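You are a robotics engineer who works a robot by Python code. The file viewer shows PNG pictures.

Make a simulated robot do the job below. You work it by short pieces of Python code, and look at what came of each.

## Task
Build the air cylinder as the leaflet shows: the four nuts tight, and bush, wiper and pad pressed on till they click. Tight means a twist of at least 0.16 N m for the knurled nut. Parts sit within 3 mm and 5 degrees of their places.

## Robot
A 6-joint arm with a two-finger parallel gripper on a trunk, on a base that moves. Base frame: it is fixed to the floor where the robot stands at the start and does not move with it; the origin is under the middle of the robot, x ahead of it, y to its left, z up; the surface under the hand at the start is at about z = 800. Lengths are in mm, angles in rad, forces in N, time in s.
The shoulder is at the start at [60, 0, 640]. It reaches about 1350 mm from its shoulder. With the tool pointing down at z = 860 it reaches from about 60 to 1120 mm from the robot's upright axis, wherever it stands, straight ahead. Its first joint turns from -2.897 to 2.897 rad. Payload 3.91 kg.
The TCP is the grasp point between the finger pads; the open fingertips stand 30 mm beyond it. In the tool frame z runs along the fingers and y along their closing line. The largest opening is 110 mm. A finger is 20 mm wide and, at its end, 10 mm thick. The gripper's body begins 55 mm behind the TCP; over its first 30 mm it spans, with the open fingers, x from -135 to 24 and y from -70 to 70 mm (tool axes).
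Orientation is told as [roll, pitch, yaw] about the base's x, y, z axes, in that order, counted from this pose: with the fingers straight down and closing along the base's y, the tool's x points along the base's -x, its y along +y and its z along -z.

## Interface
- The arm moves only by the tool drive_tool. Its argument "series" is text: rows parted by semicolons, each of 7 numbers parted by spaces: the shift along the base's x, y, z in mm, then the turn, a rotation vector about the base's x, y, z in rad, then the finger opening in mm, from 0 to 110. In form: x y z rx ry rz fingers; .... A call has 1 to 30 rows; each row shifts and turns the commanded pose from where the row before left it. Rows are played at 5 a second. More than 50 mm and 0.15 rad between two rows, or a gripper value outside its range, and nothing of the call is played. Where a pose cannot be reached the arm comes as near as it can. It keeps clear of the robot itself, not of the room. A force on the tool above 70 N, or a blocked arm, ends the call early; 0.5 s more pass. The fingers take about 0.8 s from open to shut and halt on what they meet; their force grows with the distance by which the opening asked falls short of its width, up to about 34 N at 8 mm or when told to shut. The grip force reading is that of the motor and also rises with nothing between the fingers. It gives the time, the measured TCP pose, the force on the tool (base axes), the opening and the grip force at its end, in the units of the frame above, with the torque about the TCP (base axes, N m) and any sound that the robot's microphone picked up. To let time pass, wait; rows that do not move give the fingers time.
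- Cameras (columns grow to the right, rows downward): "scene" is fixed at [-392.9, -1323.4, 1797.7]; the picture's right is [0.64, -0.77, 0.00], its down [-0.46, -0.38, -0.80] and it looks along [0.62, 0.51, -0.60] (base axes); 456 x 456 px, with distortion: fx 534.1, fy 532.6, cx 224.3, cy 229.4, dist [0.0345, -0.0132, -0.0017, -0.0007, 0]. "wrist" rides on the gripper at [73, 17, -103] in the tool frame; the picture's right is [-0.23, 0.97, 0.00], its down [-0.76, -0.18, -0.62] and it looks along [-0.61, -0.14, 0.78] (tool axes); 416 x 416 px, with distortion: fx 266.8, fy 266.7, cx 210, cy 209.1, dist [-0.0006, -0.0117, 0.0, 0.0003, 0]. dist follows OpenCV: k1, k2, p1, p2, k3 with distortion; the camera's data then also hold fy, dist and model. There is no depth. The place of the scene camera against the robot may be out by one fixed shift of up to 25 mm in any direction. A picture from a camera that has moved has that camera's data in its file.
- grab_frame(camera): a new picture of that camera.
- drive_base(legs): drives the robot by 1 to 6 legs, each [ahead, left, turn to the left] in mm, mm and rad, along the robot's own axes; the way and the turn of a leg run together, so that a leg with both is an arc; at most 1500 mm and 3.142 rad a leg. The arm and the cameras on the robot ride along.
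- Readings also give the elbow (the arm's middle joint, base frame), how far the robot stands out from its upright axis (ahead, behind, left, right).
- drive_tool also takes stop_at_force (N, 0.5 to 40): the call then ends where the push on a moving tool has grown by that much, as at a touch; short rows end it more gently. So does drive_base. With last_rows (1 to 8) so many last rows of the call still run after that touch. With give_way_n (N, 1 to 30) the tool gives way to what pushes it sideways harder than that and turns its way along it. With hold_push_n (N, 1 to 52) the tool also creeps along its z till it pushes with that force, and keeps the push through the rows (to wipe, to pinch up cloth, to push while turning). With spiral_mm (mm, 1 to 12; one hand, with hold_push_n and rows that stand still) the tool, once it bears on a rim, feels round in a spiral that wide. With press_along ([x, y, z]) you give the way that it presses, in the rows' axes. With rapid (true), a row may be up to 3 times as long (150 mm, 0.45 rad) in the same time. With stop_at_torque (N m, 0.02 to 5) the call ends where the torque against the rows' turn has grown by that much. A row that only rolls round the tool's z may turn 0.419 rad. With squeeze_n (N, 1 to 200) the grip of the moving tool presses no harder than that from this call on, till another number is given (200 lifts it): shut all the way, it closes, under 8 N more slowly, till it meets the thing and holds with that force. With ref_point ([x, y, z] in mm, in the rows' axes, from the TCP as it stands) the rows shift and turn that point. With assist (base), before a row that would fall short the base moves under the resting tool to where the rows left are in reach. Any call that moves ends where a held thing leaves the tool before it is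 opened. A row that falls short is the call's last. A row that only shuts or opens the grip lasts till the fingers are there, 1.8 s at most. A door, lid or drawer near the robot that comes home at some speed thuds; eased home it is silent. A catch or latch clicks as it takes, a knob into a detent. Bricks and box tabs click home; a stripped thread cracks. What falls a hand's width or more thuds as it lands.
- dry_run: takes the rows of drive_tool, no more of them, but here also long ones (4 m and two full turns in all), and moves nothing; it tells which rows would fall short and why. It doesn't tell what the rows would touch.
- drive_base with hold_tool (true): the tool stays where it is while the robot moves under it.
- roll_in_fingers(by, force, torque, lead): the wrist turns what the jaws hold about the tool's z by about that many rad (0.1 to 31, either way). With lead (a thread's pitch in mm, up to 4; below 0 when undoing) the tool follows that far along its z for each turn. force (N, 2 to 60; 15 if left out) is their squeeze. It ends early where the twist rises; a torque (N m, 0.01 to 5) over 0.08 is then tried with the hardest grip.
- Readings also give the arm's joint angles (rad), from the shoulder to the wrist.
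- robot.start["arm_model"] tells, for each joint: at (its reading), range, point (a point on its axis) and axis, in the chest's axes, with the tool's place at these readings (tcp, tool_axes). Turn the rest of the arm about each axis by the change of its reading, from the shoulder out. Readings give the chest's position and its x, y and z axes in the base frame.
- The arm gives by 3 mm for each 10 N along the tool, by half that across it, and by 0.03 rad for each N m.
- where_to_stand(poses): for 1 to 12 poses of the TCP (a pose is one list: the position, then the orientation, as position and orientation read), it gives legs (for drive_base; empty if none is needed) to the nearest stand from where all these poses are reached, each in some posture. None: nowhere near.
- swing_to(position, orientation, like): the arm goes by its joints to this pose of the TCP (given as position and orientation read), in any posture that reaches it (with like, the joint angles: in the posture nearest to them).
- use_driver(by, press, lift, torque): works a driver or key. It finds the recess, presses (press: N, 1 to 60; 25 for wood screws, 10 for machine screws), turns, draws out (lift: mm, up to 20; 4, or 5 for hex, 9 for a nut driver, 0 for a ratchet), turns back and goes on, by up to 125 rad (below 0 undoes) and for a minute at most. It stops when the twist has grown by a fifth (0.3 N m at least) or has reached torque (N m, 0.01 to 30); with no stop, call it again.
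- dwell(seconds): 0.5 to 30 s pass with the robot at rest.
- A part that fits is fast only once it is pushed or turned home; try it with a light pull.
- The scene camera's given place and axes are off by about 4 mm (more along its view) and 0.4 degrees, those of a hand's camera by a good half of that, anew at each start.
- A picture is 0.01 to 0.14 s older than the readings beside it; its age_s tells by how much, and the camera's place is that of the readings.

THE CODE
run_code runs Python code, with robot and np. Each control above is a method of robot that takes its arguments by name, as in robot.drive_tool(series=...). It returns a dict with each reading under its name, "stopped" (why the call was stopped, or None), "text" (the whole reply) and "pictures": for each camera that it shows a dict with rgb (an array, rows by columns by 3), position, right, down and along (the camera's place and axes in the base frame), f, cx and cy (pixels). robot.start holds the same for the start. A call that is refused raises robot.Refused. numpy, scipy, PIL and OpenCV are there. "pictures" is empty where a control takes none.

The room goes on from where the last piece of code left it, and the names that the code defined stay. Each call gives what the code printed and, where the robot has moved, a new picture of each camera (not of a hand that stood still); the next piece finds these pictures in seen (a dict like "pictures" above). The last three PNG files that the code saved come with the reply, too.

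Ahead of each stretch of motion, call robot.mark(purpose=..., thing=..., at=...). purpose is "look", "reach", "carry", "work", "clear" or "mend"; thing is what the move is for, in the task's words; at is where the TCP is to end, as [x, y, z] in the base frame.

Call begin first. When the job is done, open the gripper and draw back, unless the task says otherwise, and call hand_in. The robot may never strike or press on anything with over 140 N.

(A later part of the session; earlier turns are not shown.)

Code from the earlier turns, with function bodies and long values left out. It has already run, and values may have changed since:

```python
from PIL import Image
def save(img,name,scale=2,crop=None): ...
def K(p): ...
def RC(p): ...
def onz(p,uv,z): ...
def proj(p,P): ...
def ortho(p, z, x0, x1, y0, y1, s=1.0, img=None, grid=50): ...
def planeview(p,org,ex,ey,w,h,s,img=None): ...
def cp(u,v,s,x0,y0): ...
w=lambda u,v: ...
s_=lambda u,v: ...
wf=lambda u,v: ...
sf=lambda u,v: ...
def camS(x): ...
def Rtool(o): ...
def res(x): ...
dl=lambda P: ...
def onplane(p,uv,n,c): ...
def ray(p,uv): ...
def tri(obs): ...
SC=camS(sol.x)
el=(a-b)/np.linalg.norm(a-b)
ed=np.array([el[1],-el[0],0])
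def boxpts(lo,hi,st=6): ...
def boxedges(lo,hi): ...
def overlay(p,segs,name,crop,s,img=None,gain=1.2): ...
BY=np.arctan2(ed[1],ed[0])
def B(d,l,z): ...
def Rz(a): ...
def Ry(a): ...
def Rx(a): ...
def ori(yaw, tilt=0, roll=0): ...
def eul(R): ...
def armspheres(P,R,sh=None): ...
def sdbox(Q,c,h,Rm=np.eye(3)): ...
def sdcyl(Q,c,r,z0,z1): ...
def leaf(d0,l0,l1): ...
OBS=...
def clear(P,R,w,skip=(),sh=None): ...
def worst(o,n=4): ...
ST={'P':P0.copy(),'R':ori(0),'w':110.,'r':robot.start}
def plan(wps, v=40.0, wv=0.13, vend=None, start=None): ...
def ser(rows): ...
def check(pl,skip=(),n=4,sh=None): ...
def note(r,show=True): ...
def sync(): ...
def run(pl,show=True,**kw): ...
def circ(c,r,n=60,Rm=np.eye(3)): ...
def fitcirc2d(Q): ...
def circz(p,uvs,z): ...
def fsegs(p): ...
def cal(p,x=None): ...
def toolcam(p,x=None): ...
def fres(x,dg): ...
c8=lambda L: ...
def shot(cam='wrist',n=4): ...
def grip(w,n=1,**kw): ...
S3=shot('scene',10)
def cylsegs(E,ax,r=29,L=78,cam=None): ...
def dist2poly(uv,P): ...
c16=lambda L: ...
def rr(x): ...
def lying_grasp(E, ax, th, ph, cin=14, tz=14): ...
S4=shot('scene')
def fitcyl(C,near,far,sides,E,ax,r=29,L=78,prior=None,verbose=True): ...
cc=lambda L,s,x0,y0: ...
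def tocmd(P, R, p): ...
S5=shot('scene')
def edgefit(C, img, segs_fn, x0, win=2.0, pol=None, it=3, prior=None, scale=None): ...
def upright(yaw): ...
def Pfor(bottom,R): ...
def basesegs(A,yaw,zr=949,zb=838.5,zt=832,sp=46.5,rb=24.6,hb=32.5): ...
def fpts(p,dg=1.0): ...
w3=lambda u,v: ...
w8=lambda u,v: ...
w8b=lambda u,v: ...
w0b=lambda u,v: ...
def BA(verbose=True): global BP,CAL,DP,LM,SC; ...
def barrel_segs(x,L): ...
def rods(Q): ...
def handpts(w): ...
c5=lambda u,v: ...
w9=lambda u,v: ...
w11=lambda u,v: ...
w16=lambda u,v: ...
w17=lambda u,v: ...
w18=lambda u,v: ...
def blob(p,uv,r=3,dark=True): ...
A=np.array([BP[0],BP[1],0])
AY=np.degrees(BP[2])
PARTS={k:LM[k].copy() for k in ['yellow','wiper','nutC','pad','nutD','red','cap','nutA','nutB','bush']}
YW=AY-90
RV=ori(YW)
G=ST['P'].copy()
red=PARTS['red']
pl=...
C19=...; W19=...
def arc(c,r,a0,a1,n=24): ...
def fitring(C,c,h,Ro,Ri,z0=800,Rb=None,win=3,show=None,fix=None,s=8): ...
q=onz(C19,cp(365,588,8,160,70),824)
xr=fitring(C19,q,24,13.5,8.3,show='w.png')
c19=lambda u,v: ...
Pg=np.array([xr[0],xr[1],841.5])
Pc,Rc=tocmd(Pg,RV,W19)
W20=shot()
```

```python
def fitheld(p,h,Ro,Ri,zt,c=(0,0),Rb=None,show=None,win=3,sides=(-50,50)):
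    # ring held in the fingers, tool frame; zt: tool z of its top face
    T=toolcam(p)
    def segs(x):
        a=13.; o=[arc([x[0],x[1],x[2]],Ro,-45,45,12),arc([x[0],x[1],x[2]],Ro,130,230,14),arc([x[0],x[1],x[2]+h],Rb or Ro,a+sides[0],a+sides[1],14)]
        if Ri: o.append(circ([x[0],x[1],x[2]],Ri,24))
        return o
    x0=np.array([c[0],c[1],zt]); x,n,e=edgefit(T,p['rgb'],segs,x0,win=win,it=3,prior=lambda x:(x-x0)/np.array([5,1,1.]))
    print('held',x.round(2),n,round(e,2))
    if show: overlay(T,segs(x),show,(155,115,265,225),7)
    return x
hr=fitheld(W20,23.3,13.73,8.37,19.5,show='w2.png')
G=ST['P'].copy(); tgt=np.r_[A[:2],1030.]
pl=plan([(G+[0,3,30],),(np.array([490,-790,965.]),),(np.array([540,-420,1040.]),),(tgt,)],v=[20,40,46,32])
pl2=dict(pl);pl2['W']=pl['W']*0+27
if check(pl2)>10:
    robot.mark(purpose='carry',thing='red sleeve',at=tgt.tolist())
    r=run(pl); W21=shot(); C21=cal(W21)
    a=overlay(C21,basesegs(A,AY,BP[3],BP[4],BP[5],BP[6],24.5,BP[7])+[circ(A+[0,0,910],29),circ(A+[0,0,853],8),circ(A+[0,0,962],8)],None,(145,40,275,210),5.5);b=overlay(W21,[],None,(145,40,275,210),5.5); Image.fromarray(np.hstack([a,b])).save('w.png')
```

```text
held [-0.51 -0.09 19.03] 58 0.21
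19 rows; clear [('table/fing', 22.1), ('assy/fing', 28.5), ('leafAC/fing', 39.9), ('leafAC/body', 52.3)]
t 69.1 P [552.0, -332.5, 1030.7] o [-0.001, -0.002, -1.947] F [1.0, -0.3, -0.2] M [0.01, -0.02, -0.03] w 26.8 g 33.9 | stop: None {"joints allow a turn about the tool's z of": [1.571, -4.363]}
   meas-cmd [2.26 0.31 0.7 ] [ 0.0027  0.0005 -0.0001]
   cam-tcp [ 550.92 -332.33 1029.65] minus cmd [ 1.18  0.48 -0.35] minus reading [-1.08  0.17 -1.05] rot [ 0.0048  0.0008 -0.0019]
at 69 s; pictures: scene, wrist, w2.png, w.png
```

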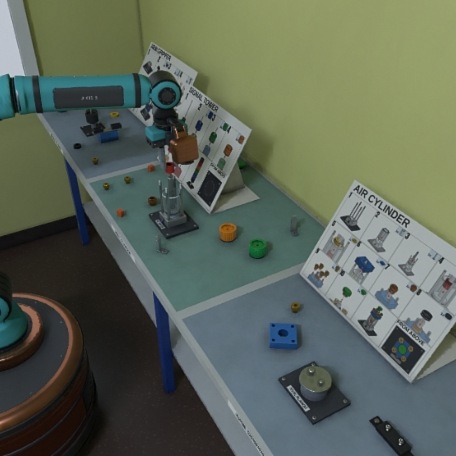

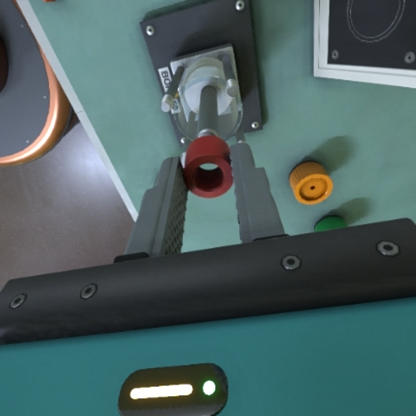

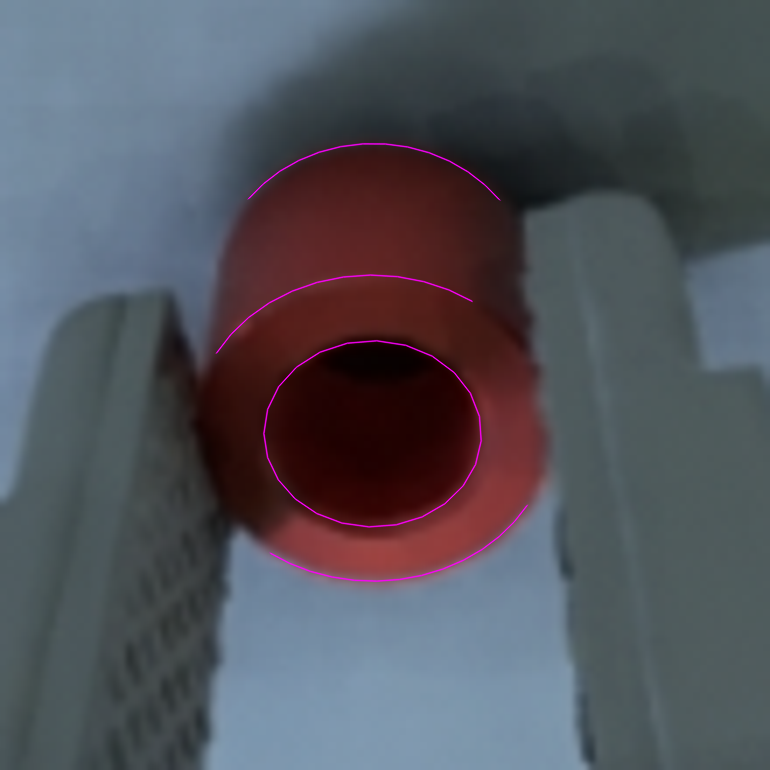

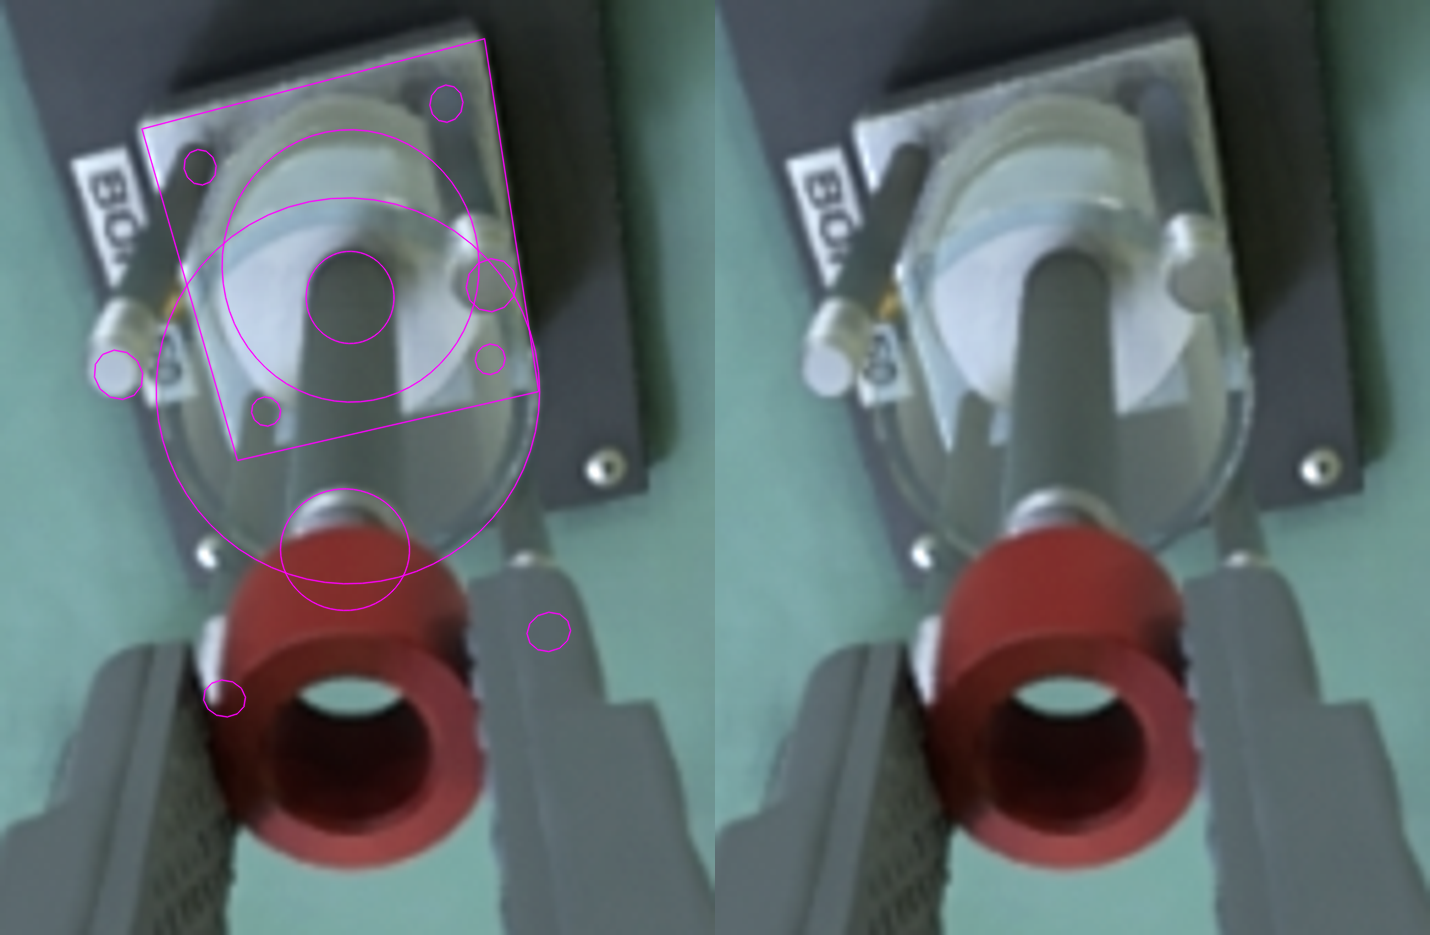

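```python
robot.mark(purpose='carry',thing='red sleeve',at=[A[0],A[1],943.])
rows=[[-.65,0,-5,0,0,0,0]]*2+[[0,0,-5,0,0,0,0]]*2+[[0,0,-3,0,0,0,0]]*4+[[0,0,-5,0,0,0,0]]*10+[[0,0,-4,0,0,0,0]]
r=run(rows,stop_at_force=5)
W22=shot(); overlay(W22,[],'w.png',(130,55,290,255),4.5);
```

```text
t 73.4 P [550.2, -331.5, 944.4] o [0.0, -0.002, -1.947] F [1.7, 0.1, 0.6] M [-0.02, -0.05, 0.02] w 26.8 g 34.3 | stop: None {"joints allow a turn about the tool's z of": [1.571, -4.363]}
   meas-cmd [1.76 1.31 0.4 ] [ 0.0023 -0.0004 -0.0001]
   cam-tcp [ 549.22 -331.81  943.36] minus cmd [ 0.78  1.   -0.64] minus reading [-0.98 -0.31 -1.04] rot [ 0.0043  0.0005 -0.001 ]
at 73 s; pictures: scene, wrist, w.png
```

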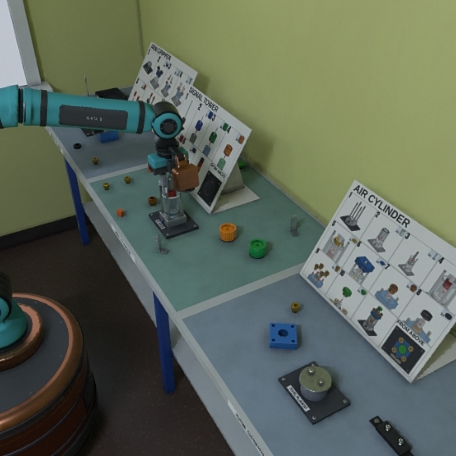

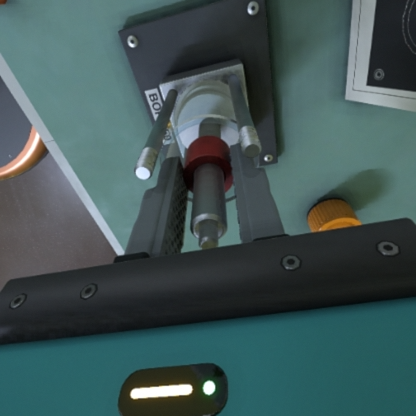

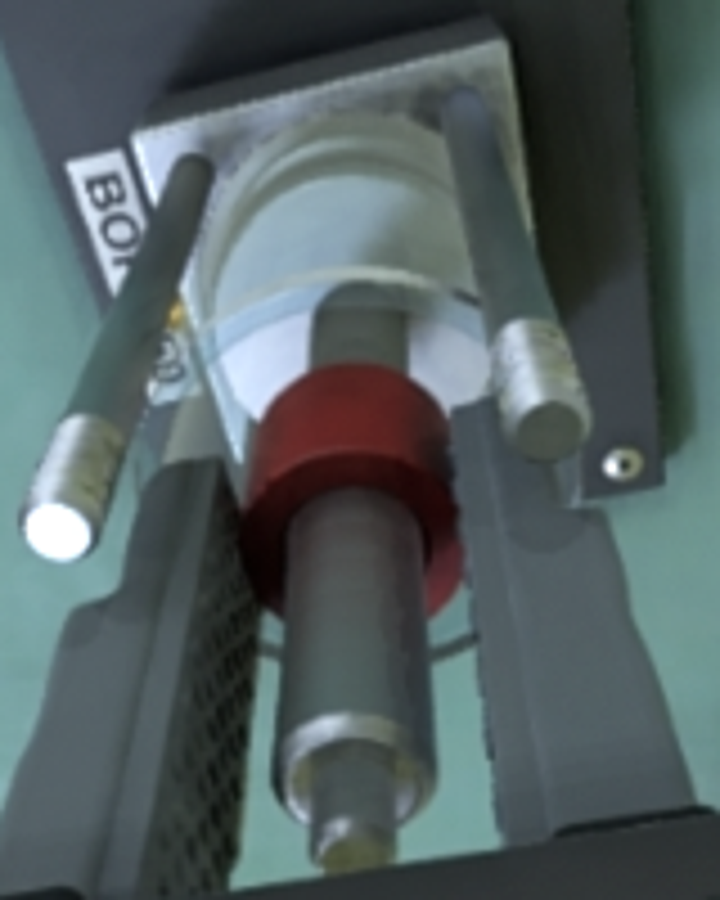

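```python
robot.mark(purpose='clear',thing='red sleeve',at=ST['P'].tolist())
r=grip(38,2)
W23=shot(); overlay(W23,[],'w.png',(130,55,290,255),4);
S=shot('scene',10); save(np.clip(S['rgb']*1.5,0,255).astype(np.uint8),'s.png',10,(40,65,150,175))
```

```text
t 74.1 P [550.4, -331.6, 944.0] o [-0.001, -0.002, -1.947] F [0.9, 0.1, 0.3] M [-0.03, 0.01, 0.0] w 38.1 g 0.1 | stop: None {'mean force': [0.33, 0.2, 0.14], "joints allow a turn about the tool's z of": [1.571, -4.363]}
   meas-cmd [1.96 1.21 0.  ] [ 0.0027  0.0005 -0.0001]
   cam-tcp [ 549.33 -332.05  942.96] minus cmd [ 0.88  0.76 -1.04] minus reading [-1.07 -0.45 -1.04] rot [ 0.0049  0.0013 -0.0011]
at 74 s; pictures: scene, wrist, w.png, s.png
```

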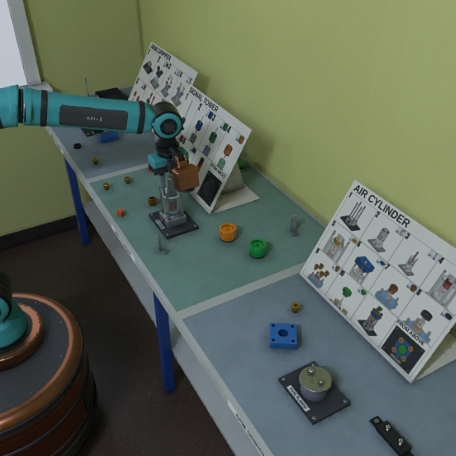

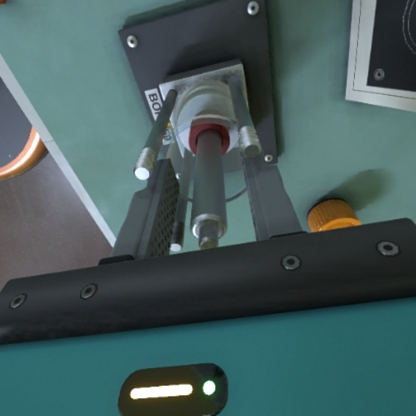

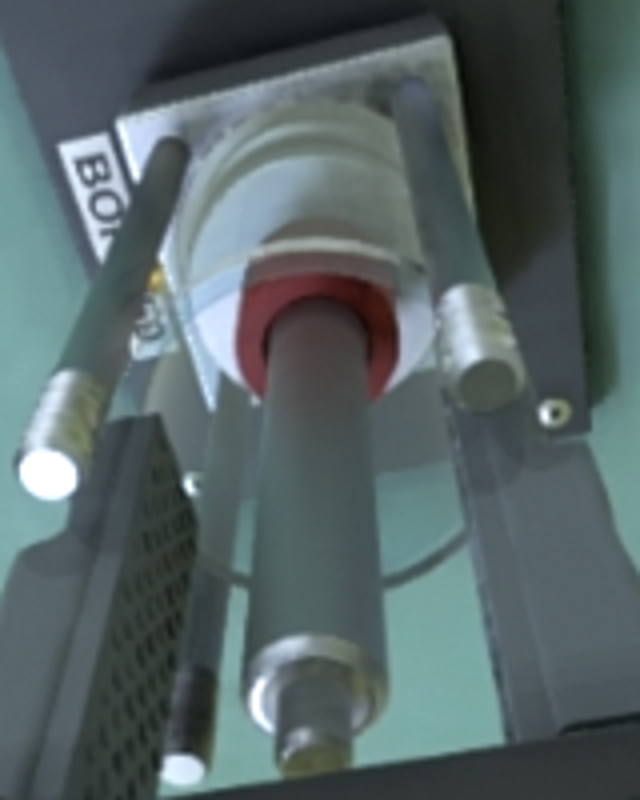

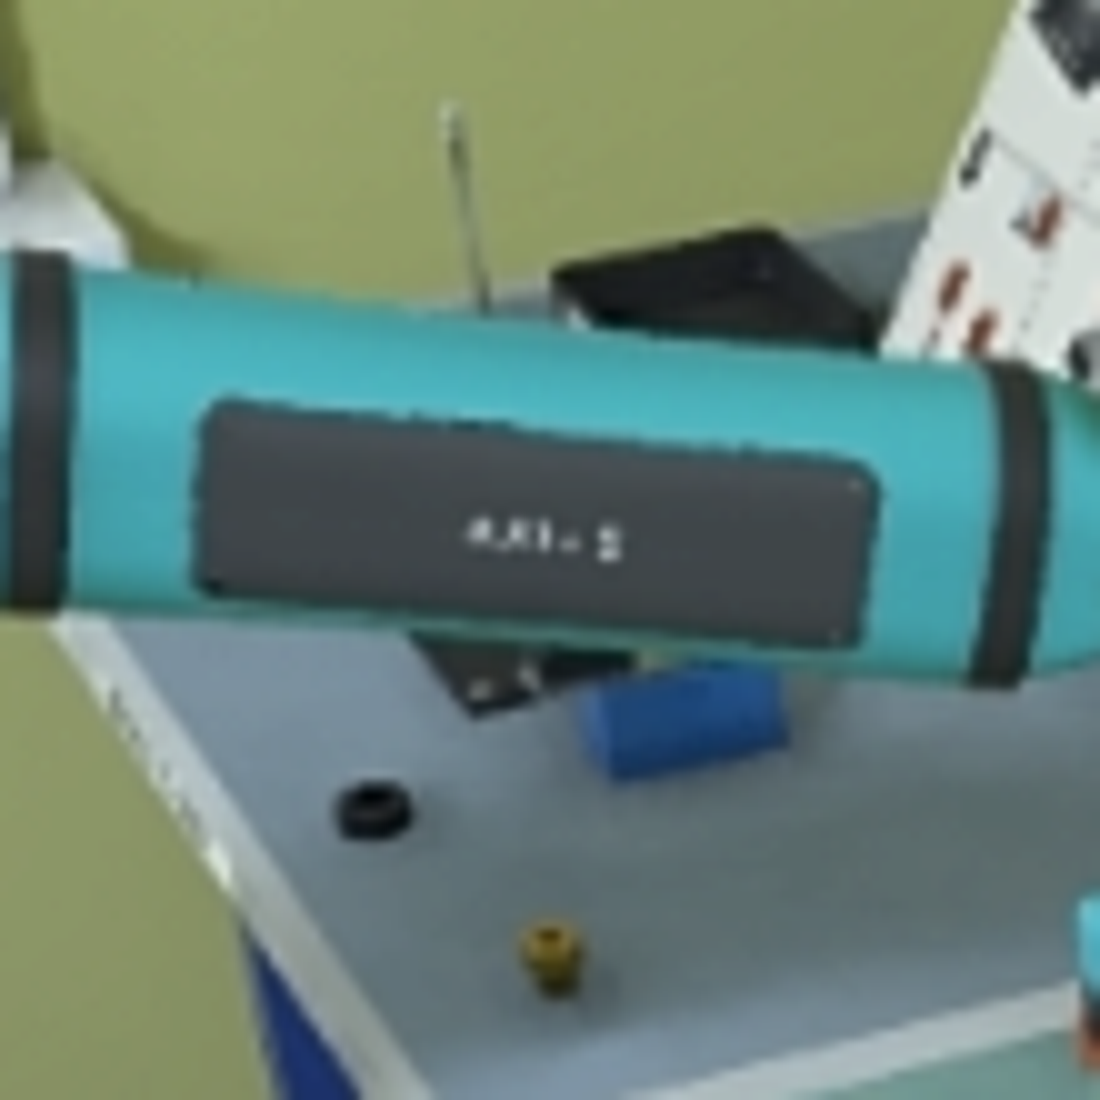

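```python
Sm=np.mean([S3['rgb'],S4['rgb'],S5['rgb']],0)
save(np.clip(Sm*1.7,0,255).astype(np.uint8),'s.png',12,(65,70,150,150))
```

```text
at 74 s; pictures: s.png
```

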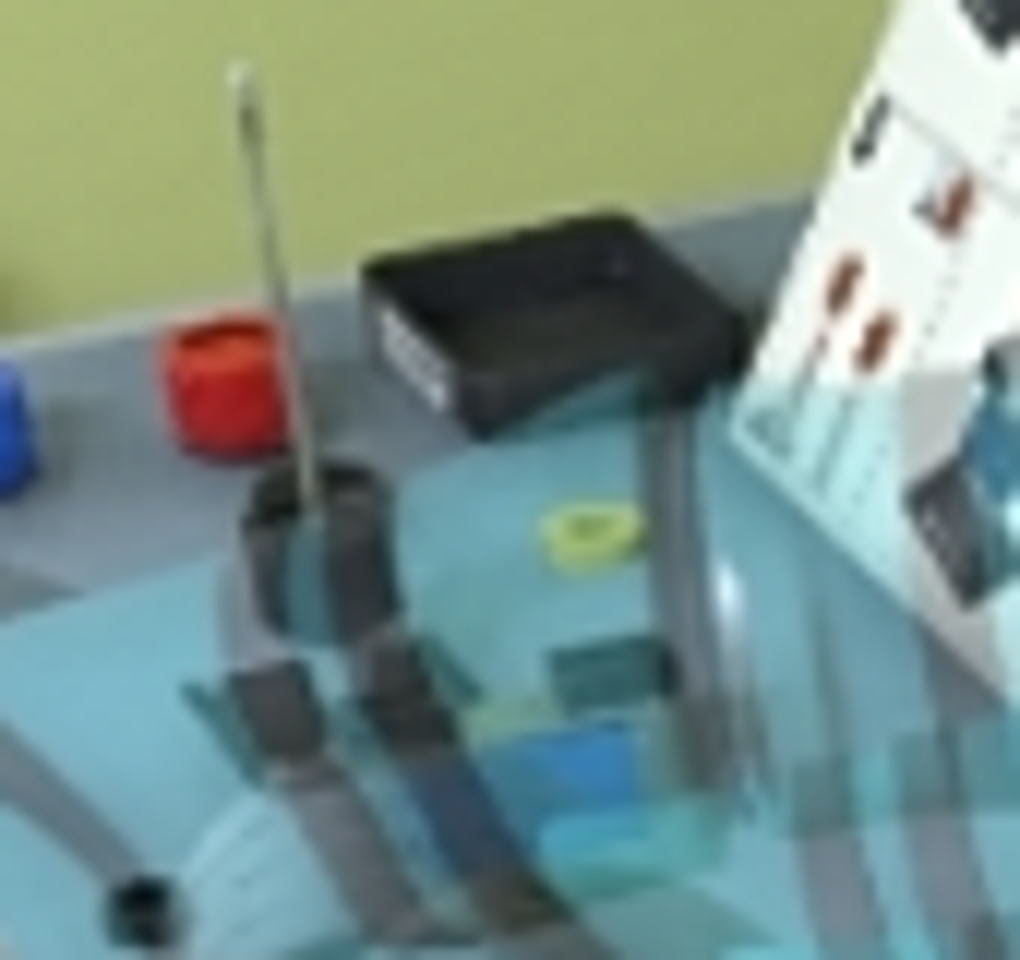

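```python
c7=lambda u,v:cp(u,v,7,25,55)
for nm,uv,z in [('plateFL',(386,507),806),('plateFR',(437,570),806),('plateBL',(530,475),806),('blue body bottom FR',(533,617),800),('blue BR',(658,592),800),('blue FL',(512,580),800),('tray FR',(562,365),800),('tray FL top',(492,260),830),('leaf3 BL',(770,415),800),('red lens',(412,360),800)]:
    q=onz(SC,c7(*uv),z); print(nm,q.round(0),dl(q).round(0))
fl=onz(SC,c7(386,507),806);fr=onz(SC,c7(437,570),806);bl_=onz(SC,c7(530,475),806); mc=(fr+bl_)/2; print(mc,dl(mc))
# mast lies in the vertical plane through its image line
top=ray(SC,c7(420,145)); o=np.array(SC['position']); t=((mc-o)[:2]@top[:2])/(top[:2]@top[:2]); mt=o+t*top; print('mast top',mt,dl(mt))
OBS['mast']=lambda Q:np.minimum(sdcyl(Q,mt,10,800,mt[2]+8),sdcyl(Q,mt,35,800,905))
gb=(onz(SC,c7(533,617),800)+onz(SC,c7(658,592),800))/2+20*el
OBS['minigrip']=lambda Q:sdbox(Q,gb+[0,0,40],np.array([55,30,40]),Rz(BY))
ty=onz(SC,c7(562,365),800); OBS['tray']=lambda Q:sdbox(Q,ty+55*ed+55*el+[0,0,18],np.array([60,60,18]),Rz(BY))
yl=PARTS['yellow']
for yaw in (YW,YW+45,YW+90,YW+135,YW+180,YW-30):
    print(round(yaw),worst(clear(np.r_[yl[:2],833],ori(yaw),55),5))
```

```text
plateFL [784. 420. 806.] [572. 681. 806.]
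plateFR [751. 333. 806.] [574. 589. 806.]
plateBL [866. 388. 806.] [660. 682. 806.]
blue body bottom FR [755. 256. 800.] [606. 518. 800.]
blue BR [820. 224. 800.] [678. 513. 800.]
blue FL [777. 300. 800.] [610. 568. 800.]
tray FR [990. 505. 800.] [732. 837. 800.]
tray FL top [1028.  611.  830.] [727. 949. 830.]
leaf3 BL [1022.  348.  800.] [820. 703. 800.]
red lens [935. 585. 800.] [651. 890. 800.]
[808.51925372 360.3827209  806.        ] [616.72171835 635.00662302 806.        ]
mast top [ 808.74933073  360.21830455 1031.32874038] [ 616.9964156   634.93946958 1031.32874038]
-111 [('mast/arm', -33.5), ('table/fing', 3.0), ('minigrip/box', 29.6), ('mast/box', 42.7), ('leaf3/fing', 58.4)]
-66 [('mast/arm', -33.5), ('table/fing', 3.0), ('leaf3/box', 6.0), ('tray/fing', 61.5), ('mast/body', 62.4)]
-21 [('mast/arm', -33.5), ('table/fing', 3.0), ('leaf3/box', 4.1), ('tray/fing', 56.2), ('tray/body', 66.0)]
24 [('mast/arm', -33.5), ('table/fing', 3.0), ('mast/cam', 41.1), ('tray/box', 49.0), ('leaf3/fing', 55.9)]
69 [('mast/arm', -33.5), ('table/fing', 3.0), ('tray/box', 49.0), ('leaf3/fing', 58.4), ('mast/cam', 60.2)]
-141 [('mast/arm', -33.5), ('mast/box', -20.0), ('table/fing', 3.0), ('minigrip/box', 30.9), ('leaf3/fing', 57.1)]
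at 74 s; pictures: none, as the robot has not moved
```

```python
OBS['leaf3']=leaf(822,275,703)
def tipgrasp(c,R,low=1.2,xin=5.5,z0=800):
    # TCP so that the lowest fingertip edge is 'low' over the bench and the part's axis is xin from that edge
    sx=10 if R[2,0]<0 else -10
    corner=R@np.array([sx,0,30.]); h=R[:,0]*[1,1,0]; h=h/np.linalg.norm(h)*np.sign(sx)
    if abs(R[2,0])<0.02: xin=10
    return np.r_[c[:2],z0+low]+h*xin-corner
for yaw in (69,80,90,100):
    for t in (-18,-22,-26,-30):
        R=ori(yaw,t); print(yaw,t,worst(clear(tipgrasp(yl,R),R,55,skip=('table',)),3))
```

```text
69 -18 [('mast/arm', 1.5), ('mast/body', 42.3), ('minigrip/cam', 47.3)]
69 -22 [('mast/arm', 11.8), ('minigrip/cam', 35.7), ('mast/body', 37.9)]
69 -26 [('mast/arm', 21.9), ('minigrip/cam', 24.5), ('mast/body', 34.4)]
69 -30 [('minigrip/cam', 14.8), ('mast/arm', 31.5), ('mast/body', 31.8)]
80 -18 [('mast/arm', 9.1), ('mast/body', 48.1), ('leaf3/fing', 50.6)]
80 -22 [('mast/arm', 19.8), ('mast/body', 46.8), ('minigrip/cam', 47.2)]
80 -26 [('mast/arm', 31.1), ('minigrip/cam', 41.3), ('mast/body', 46.4)]
80 -30 [('minigrip/cam', 38.3), ('mast/arm', 42.7), ('leaf3/body', 44.1)]
90 -18 [('mast/arm', 13.0), ('leaf3/body', 48.7), ('leaf3/fing', 55.1)]
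90 -22 [('mast/arm', 25.5), ('leaf3/body', 44.8), ('leaf3/fing', 53.7)]
90 -26 [('mast/arm', 38.0), ('leaf3/body', 41.3), ('leaf3/fing', 52.3)]
90 -30 [('leaf3/body', 37.9), ('mast/arm', 50.3), ('leaf3/fing', 50.6)]
100 -18 [('mast/arm', 15.6), ('leaf3/body', 50.7), ('leaf3/fing', 61.0)]
100 -22 [('mast/arm', 28.3), ('leaf3/body', 45.4), ('leaf3/fing', 59.5)]
100 -26 [('leaf3/body', 40.1), ('mast/arm', 41.0), ('leaf3/cam', 52.8)]
100 -30 [('leaf3/body', 35.1), ('leaf3/cam', 44.8), ('mast/arm', 53.5)]
at 74 s; pictures: none, as the robot has not moved
```

```python
Ry_=ori(90,-23); Pg=tipgrasp(yl,Ry_); G=ST['P'].copy()
pl=plan([(G+[0,0,62],RV,38),(G+[15,70,95],ori(-90),40),(np.array([720,30,1050.]),ori(10,-8),50),(Pg+[-40,-90,135],ori(80,-20),56),(Pg+[0,-8,70],Ry_,58)],v=[26,35,46,46,32],wv=.145)
m=check(pl,n=6); print(robot.dry_run(series=ser(pl['rows'][:30]))['text'])
if m>5:
    robot.mark(purpose='reach',thing='yellow ring',at=pl['Q'][-1].tolist())
    r=run(pl); W24=shot(); C24=cal(W24); overlay(C24,[circ(yl,17),[mt,mt-[0,0,200]]],'w.png',(0,0,416,290),3)
    S=shot('scene',8); save(np.clip(S['rgb']*1.4,0,255).astype(np.uint8),'s.png',7,(20,30,170,175))
```

```text
31 rows; clear [('assy/fing', 8.8), ('assy/body', 42.5), ('mast/arm', 53.5), ('mast/body', 55.8), ('mast/fing', 55.8), ('table/fing', 71.2)]
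every row is in reach
t 81.5 P [957.2, 383.0, 907.9] o [-0.001, -0.393, 1.555] F [-0.8, -0.5, -0.5] M [0.02, -0.01, 0.01] w 57.7 g 0.1 | stop: None {"joints allow a turn about the tool's z of": [4.189, -1.745]}
t 82.3 P [959.5, 390.6, 904.1] o [0.002, -0.393, 1.571] F [-0.2, 0.3, -0.4] M [-0.02, 0.0, 0.0] w 57.7 g 0.2 | stop: None {"joints allow a turn about the tool's z of": [4.189, -1.571]}
   meas-cmd [1.12 0.59 1.38] [-0.0084  0.0018  0.001 ]
   cam-tcp [959.71 389.31 901.45] minus cmd [ 1.33 -0.7  -1.27] minus reading [ 0.21 -1.29 -2.65] rot [-0.0093  0.0015 -0.0011]
at 82 s; pictures: scene, wrist, w.png, s.png
```

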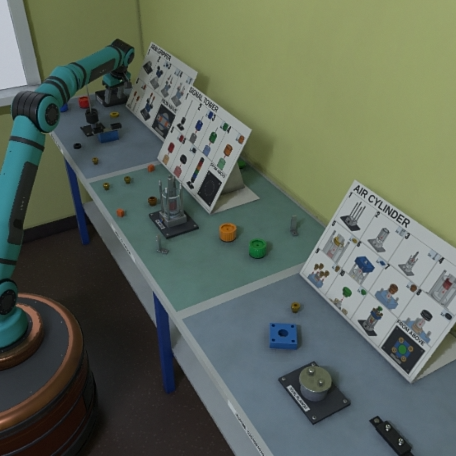

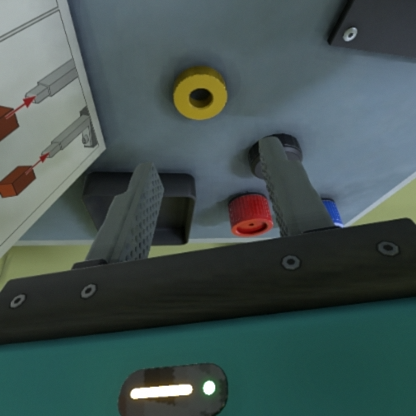

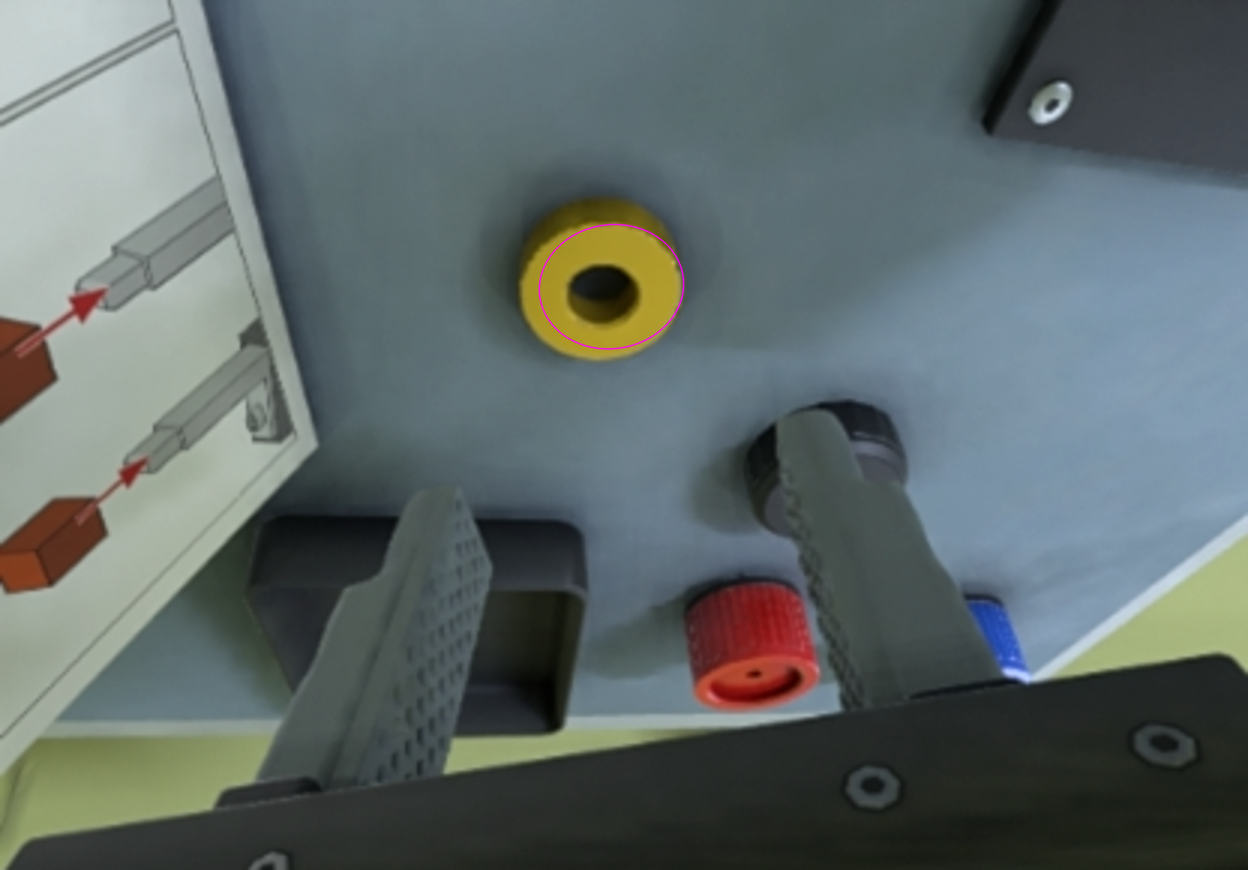

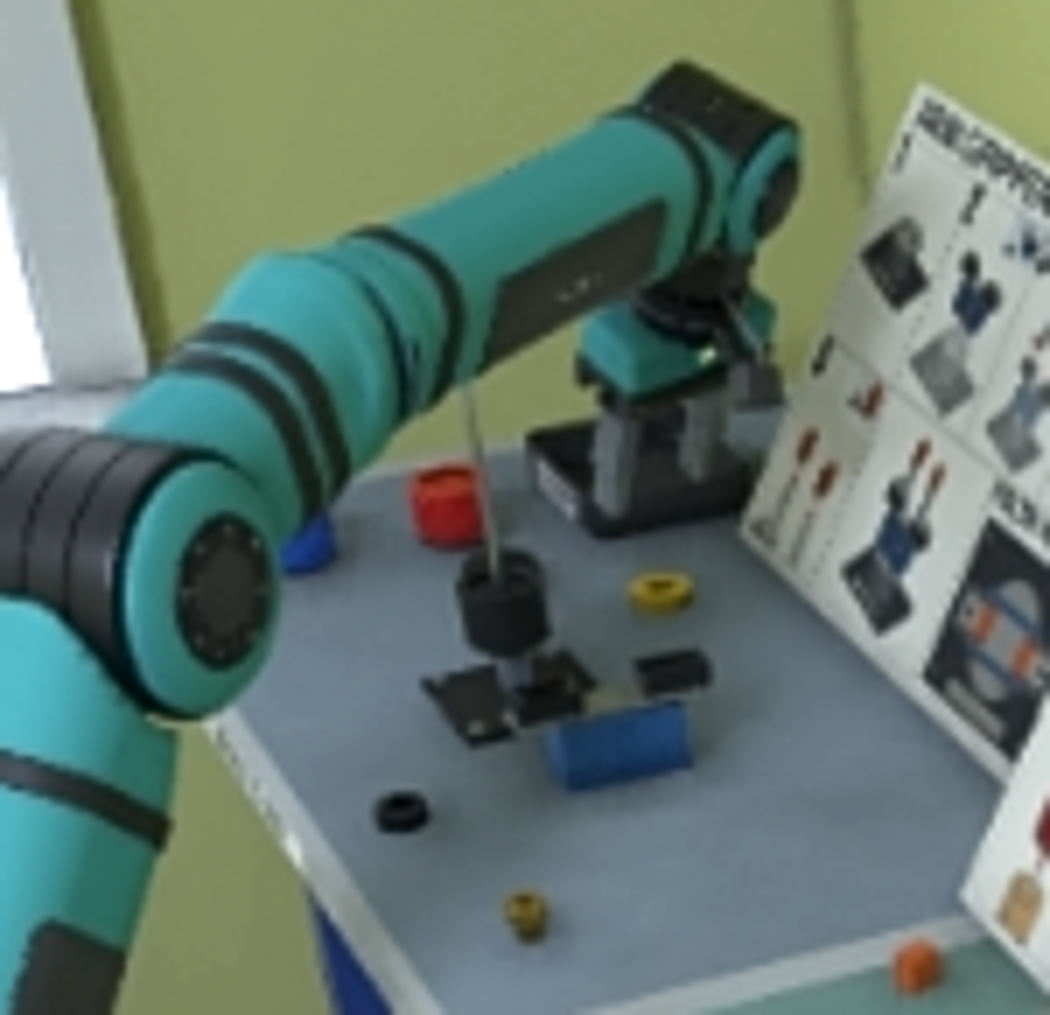

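```python
print('plate corner',onz(C24,cp(992,133,3,0,0),806))
q=onz(C24,cp(603,294,3,0,0),809)
xy=fitring(C24,q,9,19,8.3,show='w.png')
Pg=tipgrasp(xy,Ry_,low=1.5,xin=6); print(Pg,worst(clear(Pg,Ry_,52),4))
```

```text
plate corner [873.79976843 391.26942111 806.        ]
ring [960.82 406.12   8.78  18.81   8.3 ] 75 0.19
[960.8172607  397.6009244  833.02245689] [('table/fing', 1.5), ('mast/arm', 29.5), ('leaf3/body', 42.0), ('leaf3/fing', 52.8)]
at 82 s; pictures: w.png
```

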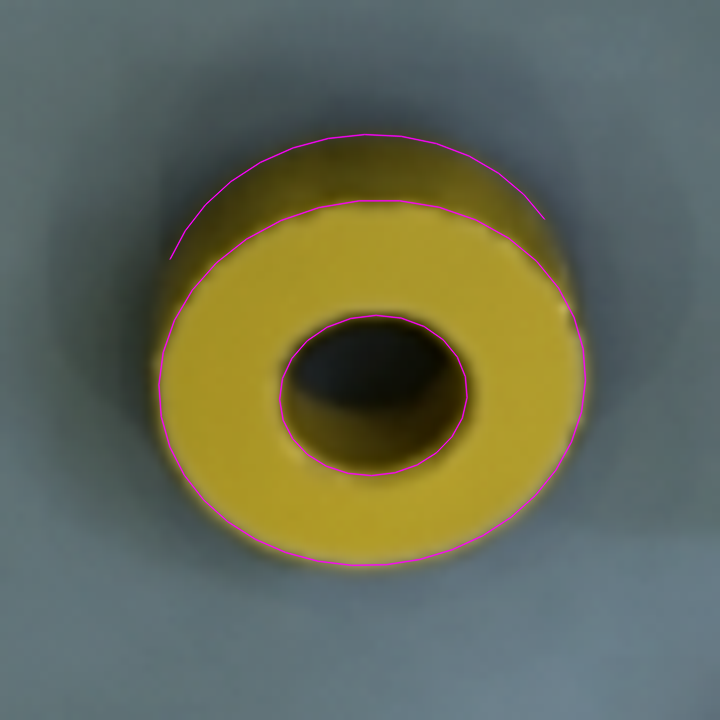

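```python
Pg=tipgrasp(xy+[0,0.6,0,0,0],Ry_,low=0.8,xin=6.5); Pc,Rc=tocmd(Pg,Ry_,W24)
robot.mark(purpose='reach',thing='yellow ring',at=Pg.tolist())
r=run(plan([(Pc+[0,0,12],Rc,52)],v=22))
r=run([[0,0,-4,0,0,0,52]]*2+[[0,0,-2,0,0,0,52]]*2,stop_at_force=4)
W25=shot(); C25=cal(W25); x25=fitring(C25,xy,8.8,18.8,8.3,fix=[50,50,.3,.3,.2],show='w.png',s=8)
print('in tool',W25['Rt'].T@(np.r_[x25[:2],808.8]-W25['tcp']))
```

```text
t 83.6 P [962.2, 398.3, 846.7] o [0.003, -0.404, 1.569] F [0.2, -0.7, 1.0] M [-0.02, 0.02, 0.01] w 52.2 g 0.0 | stop: None {"joints allow a turn about the tool's z of": [4.189, -1.571]}
   meas-cmd [ 2.71 -0.1   1.11] [-0.0067  0.0043 -0.0017]
t 84.9 P [961.3, 398.7, 832.9] o [0.003, -0.404, 1.569] F [0.1, -0.4, 0.3] M [0.01, 0.0, 0.01] w 52.2 g 0.0 | stop: None {"joints allow a turn about the tool's z of": [4.189, -1.571]}
   meas-cmd [ 1.81  0.3  -0.69] [-0.0067  0.0043 -0.0017]
   cam-tcp [960.51 397.23 831.18] minus cmd [ 1.02 -1.17 -2.41] minus reading [-0.79 -1.47 -1.72] rot [-0.0078  0.0044 -0.0019]
ring [959.8  403.65   8.79  18.51   8.25] 75 0.12
in tool [ 2.87477466  0.64227722 23.10502183]
at 85 s; pictures: scene, wrist, w.png
```

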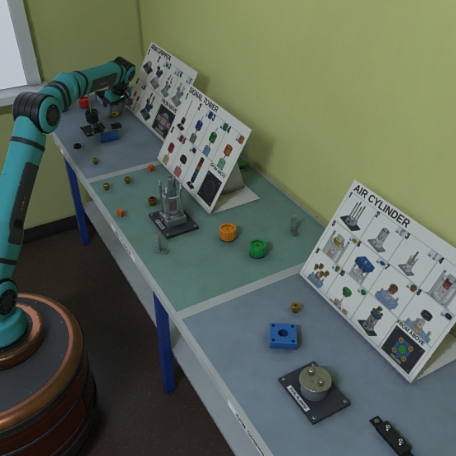

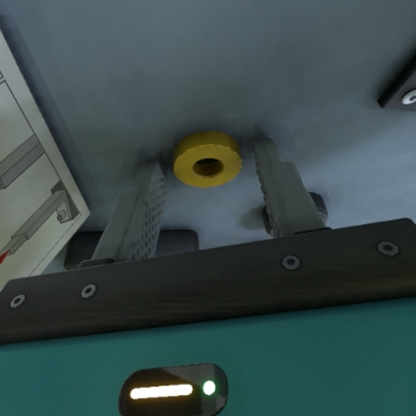

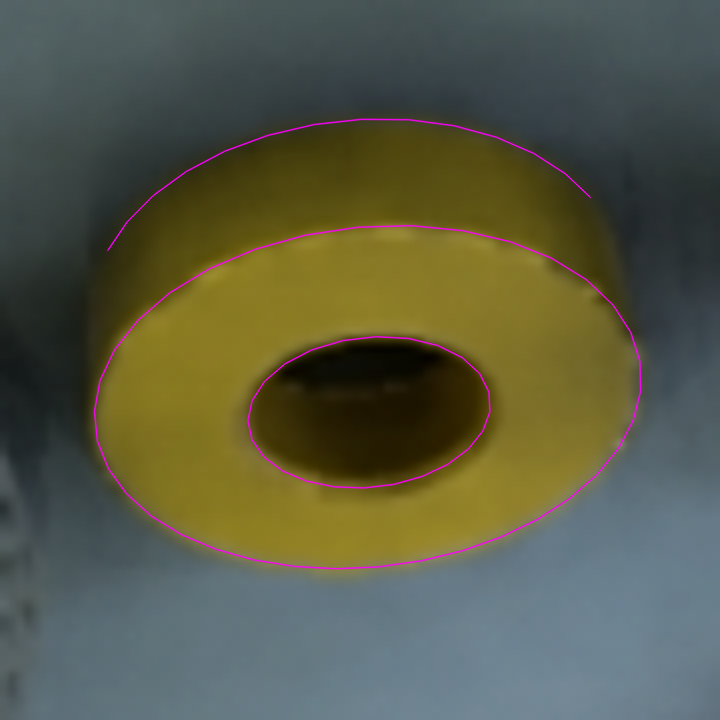

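```python
r=run([[-0.5,1.5,-1.5,0,0,0,52]],stop_at_force=4)
r=grip(0)
W26=shot()
G=ST['P'].copy()
pl=plan([(G+[0,-3,35],),(G+[-5,-25,90],)],v=[18,30])
robot.mark(purpose='carry',thing='yellow ring',at=pl['Q'][-1].tolist())
if 34<r['gripper_width']<39:
    Ra=ori(AY+90,-23); tg=np.r_[A[:2],990.]-Ra@np.array([1,0,30.])
    pl=plan([(G+[0,-3,35],),(G+[-20,-70,120],),(np.array([720,30,1020.]),ori(78,-23)),(tg+[15,60,14],Ra),(tg,Ra)],v=[18,35,44,44,25])
    pl2=dict(pl);pl2['W']=pl['W']*0+37
    if check(pl2,skip=('table',))>10:
        robot.mark(purpose='carry',thing='yellow ring',at=tg.tolist())
        r=run(pl); W27=shot(); C27=cal(W27)
        a=overlay(W26,[],None,(145,40,275,210),5.5);b=overlay(C27,basesegs(A,AY,BP[3],BP[4],BP[5],BP[6],24.5,BP[7])+[circ(A+[0,0,910],29),circ(A+[0,0,962],8)],None,(145,40,275,210),5.5); Image.fromarray(np.hstack([a,b])).save('w.png')
```

```text
t 85.8 P [960.6, 401.7, 831.3] o [0.003, -0.404, 1.569] F [-1.5, 0.6, 0.1] M [-0.03, 0.0, 0.02] w 52.2 g 0.1 | stop: None {"joints allow a turn about the tool's z of": [4.189, -1.571]}
   meas-cmd [ 1.61  1.8  -0.79] [-0.0067  0.0043 -0.0017]
t 86.8 P [960.1, 401.5, 831.4] o [0.003, -0.404, 1.571] F [0.9, -0.7, -0.3] M [-0.03, 0.0, 0.04] w 36.7 g 34.0 | stop: None {'mean force': [-0.07, 0.08, 0.14], "joints allow a turn about the tool's z of": [4.189, -1.571]}
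   meas-cmd [ 1.11  1.6  -0.69] [-0.0067  0.0043  0.0003]
   cam-tcp [960.36 399.36 831.67] minus cmd [ 1.37 -0.54 -0.42] minus reading [ 0.26 -2.14  0.27] rot [-0.0074  0.0017 -0.0017]
26 rows; clear [('assy/fing', 19.0), ('mast/arm', 29.3), ('leaf3/body', 47.3), ('mast/body', 57.2)]
t 93.2 P [546.7, -342.3, 1017.3] o [0.001, -0.402, 1.194] F [0.3, 0.2, 0.0] M [0.06, 0.02, 0.02] w 36.7 g 33.7 | stop: None {"joints allow a turn about the tool's z of": [4.887, -1.047]}
   meas-cmd [ 0.89  0.57 -0.71] [ 0.0009  0.0006 -0.0035]
   cam-tcp [ 545.62 -343.49 1017.22] minus cmd [-0.19 -0.62 -0.78] minus reading [-1.08 -1.19 -0.08] rot [ 0.0001 -0.0007 -0.0015]
at 93 s; pictures: scene, wrist, w.png
```

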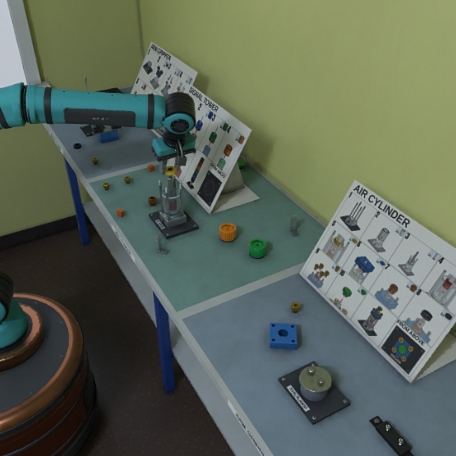

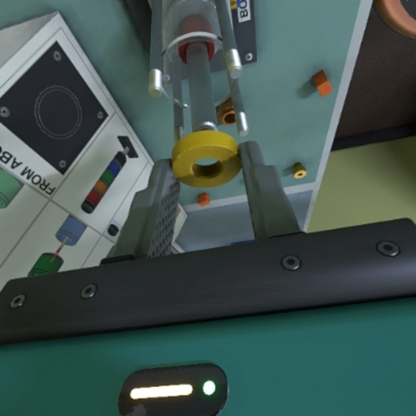

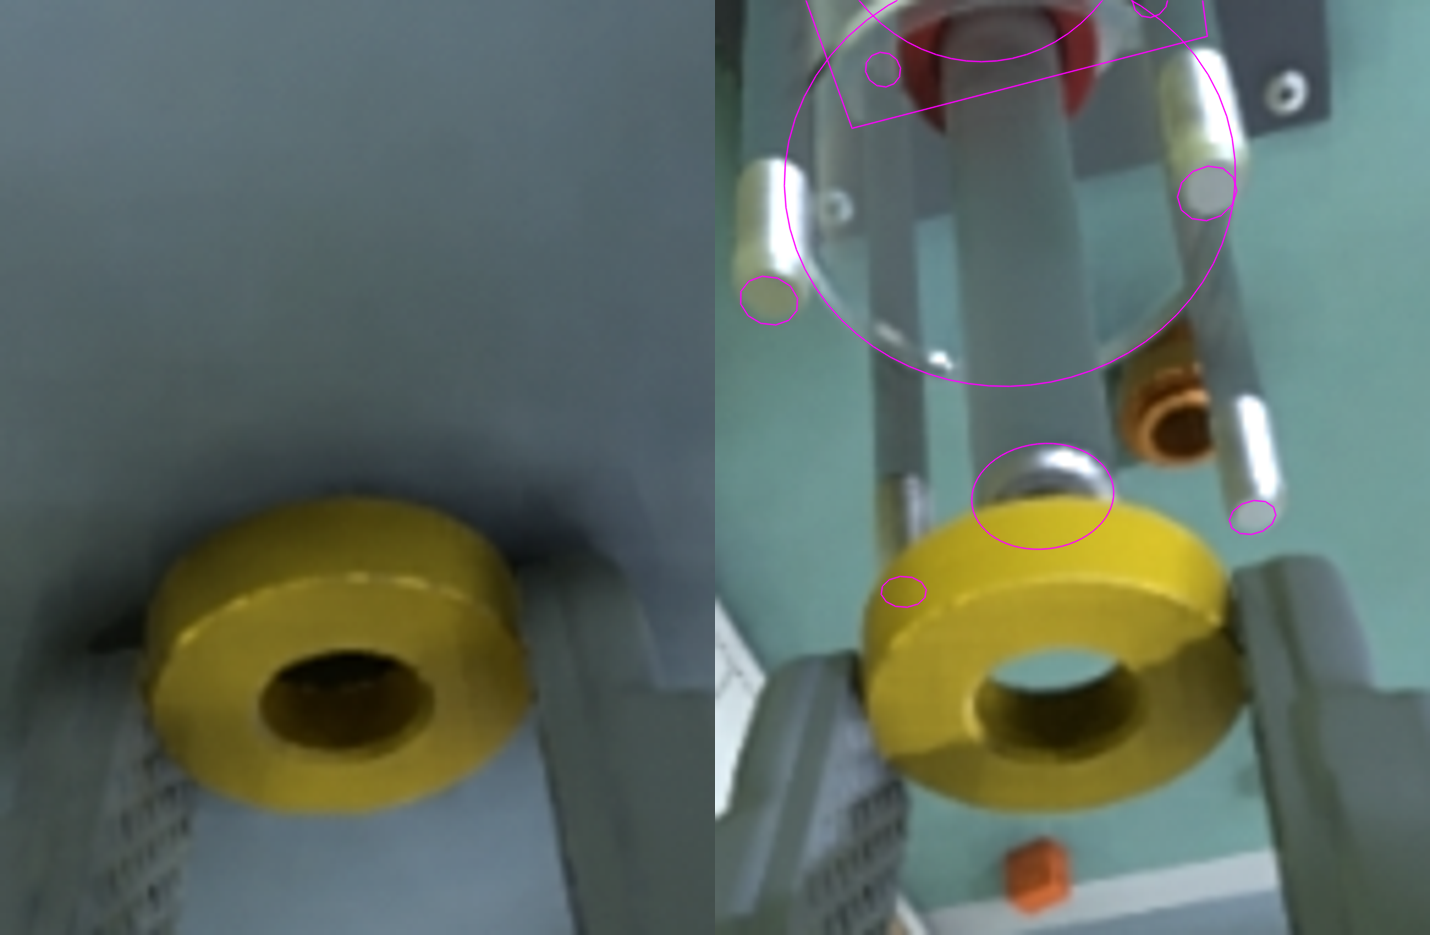

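```python
def fitring3(C,c,h,Ro,Ri,Rb=None,show=None,win=3,sg=(30,30,30),far=(120,240),near=(-55,55),s=8):
    # level ring of known size, top centre free in 3D (world)
    def segs(x):
        v=np.array(C['position'])[:2]-x[:2]; a=np.degrees(np.arctan2(v[1],v[0]))
        o=[arc(x,Ro,a+near[0],a+near[1],16),arc(x,Ro,a+far[0],a+far[1],16),arc(x-[0,0,h],Rb or Ro,a+near[0],a+near[1],16)]
        if Ri: o.append(circ(x,Ri,24))
        return o
    x0=np.array(c,float); pr=lambda x:(x-x0)/np.array(sg)
    x,n,e=edgefit(C,C['rgb'],segs,x0,win=win,it=2,prior=pr); x,n,e=edgefit(C,C['rgb'],segs,x,win=1.5,it=2,prior=pr)
    print('ring3',x.round(2),n,round(e,2))
    if show:
        u=proj(C,x-[0,0,h/2])[0].astype(int); overlay(C,segs(x),show,(u[0]-50,u[1]-50,u[0]+50,u[1]+50),s)
    return x
c0=W27['tcp']+W27['Rt']@np.array([2.2,0,24.])
xy3=fitring3(C27,c0,8.9,18.75,8.35,show='w.png',far=(100,260),near=(-70,70),win=4); print(c0,A, W27['Rt'].T@(xy3-W27['tcp']))
```

```text
ring3 [ 547.51 -338.    995.31] 58 0.16
[ 548.3219143  -336.64056905  994.27226296] [ 549.74448115 -332.81039322    0.        ] [ 3.23179502  0.2537832  22.43270547]
at 93 s; pictures: w.png
```

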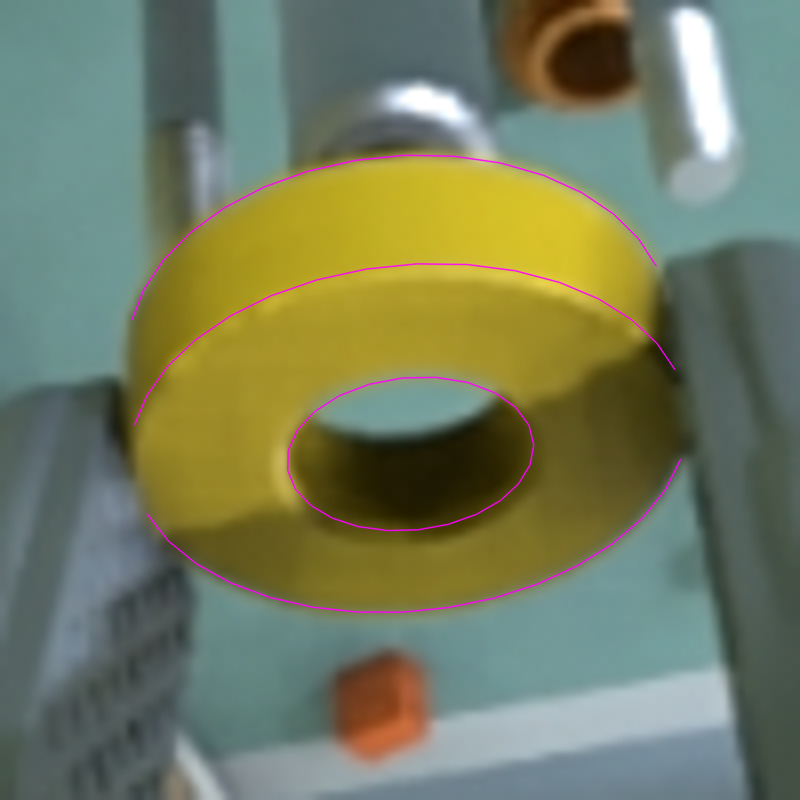

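```python
sh=(A-xy3)*[1,1,0]-0.6*el; print(sh)
robot.mark(purpose='carry',thing='yellow ring',at=(W27['tcp']+sh+[0,0,-50]).tolist())
rows=[[sh[0]/3,sh[1]/3,-4,0,0,0,0]]*3+[[0,0,-4,0,0,0,0]]*2+[[0,0,-2.5,0,0,0,0]]*4+[[0,0,-5,0,0,0,0]]*4
r=run(rows,stop_at_force=4)
W28=shot(); overlay(W28,[],'w.png',(110,40,310,250),4.5);
print(worst(clear(W28['tcp'],W28['Rt'],37),3),worst(clear(W28['tcp']-[0,0,6],W28['Rt'],46),3),worst(clear(W28['tcp']-[0,0,20],W28['Rt'],46),3))
```

```text
[ 2.0077537  4.634424  -0.       ]
t 95.3 P [549.6, -337.9, 997.3] o [0.001, -0.402, 1.194] F [0.9, 0.1, 0.2] M [0.0, 0.01, -0.03] w 36.7 g 33.9 | stop: stopped in row 8: the force on the tool changed by as much as was asked; the commanded pose now lies on the row's line, as far along as the tool got {"joints allow a turn about the tool's z of": [4.887, -1.047], 'stopped in row 8': "the force on the tool changed by as much as was asked; the commanded pose now lies on the row's line, as far along as the tool got"}
   meas-cmd [0. 0. 0.] [0. 0. 0.]
   cam-tcp [ 548.94 -338.25  995.75] minus cmd [-0.66 -0.35 -1.55] minus reading [-0.66 -0.35 -1.55] rot [-0.0015 -0.0013  0.0018]
[('assy/fing', 9.2), ('assy/body', 75.8), ('assy/arm', 105.3)] [('assy/fing', 13.7), ('assy/body', 70.4), ('assy/arm', 99.6)] [('assy/fing', 5.0), ('assy/body', 57.5), ('assy/arm', 86.5)]
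at 95 s; pictures: scene, wrist, w.png
```

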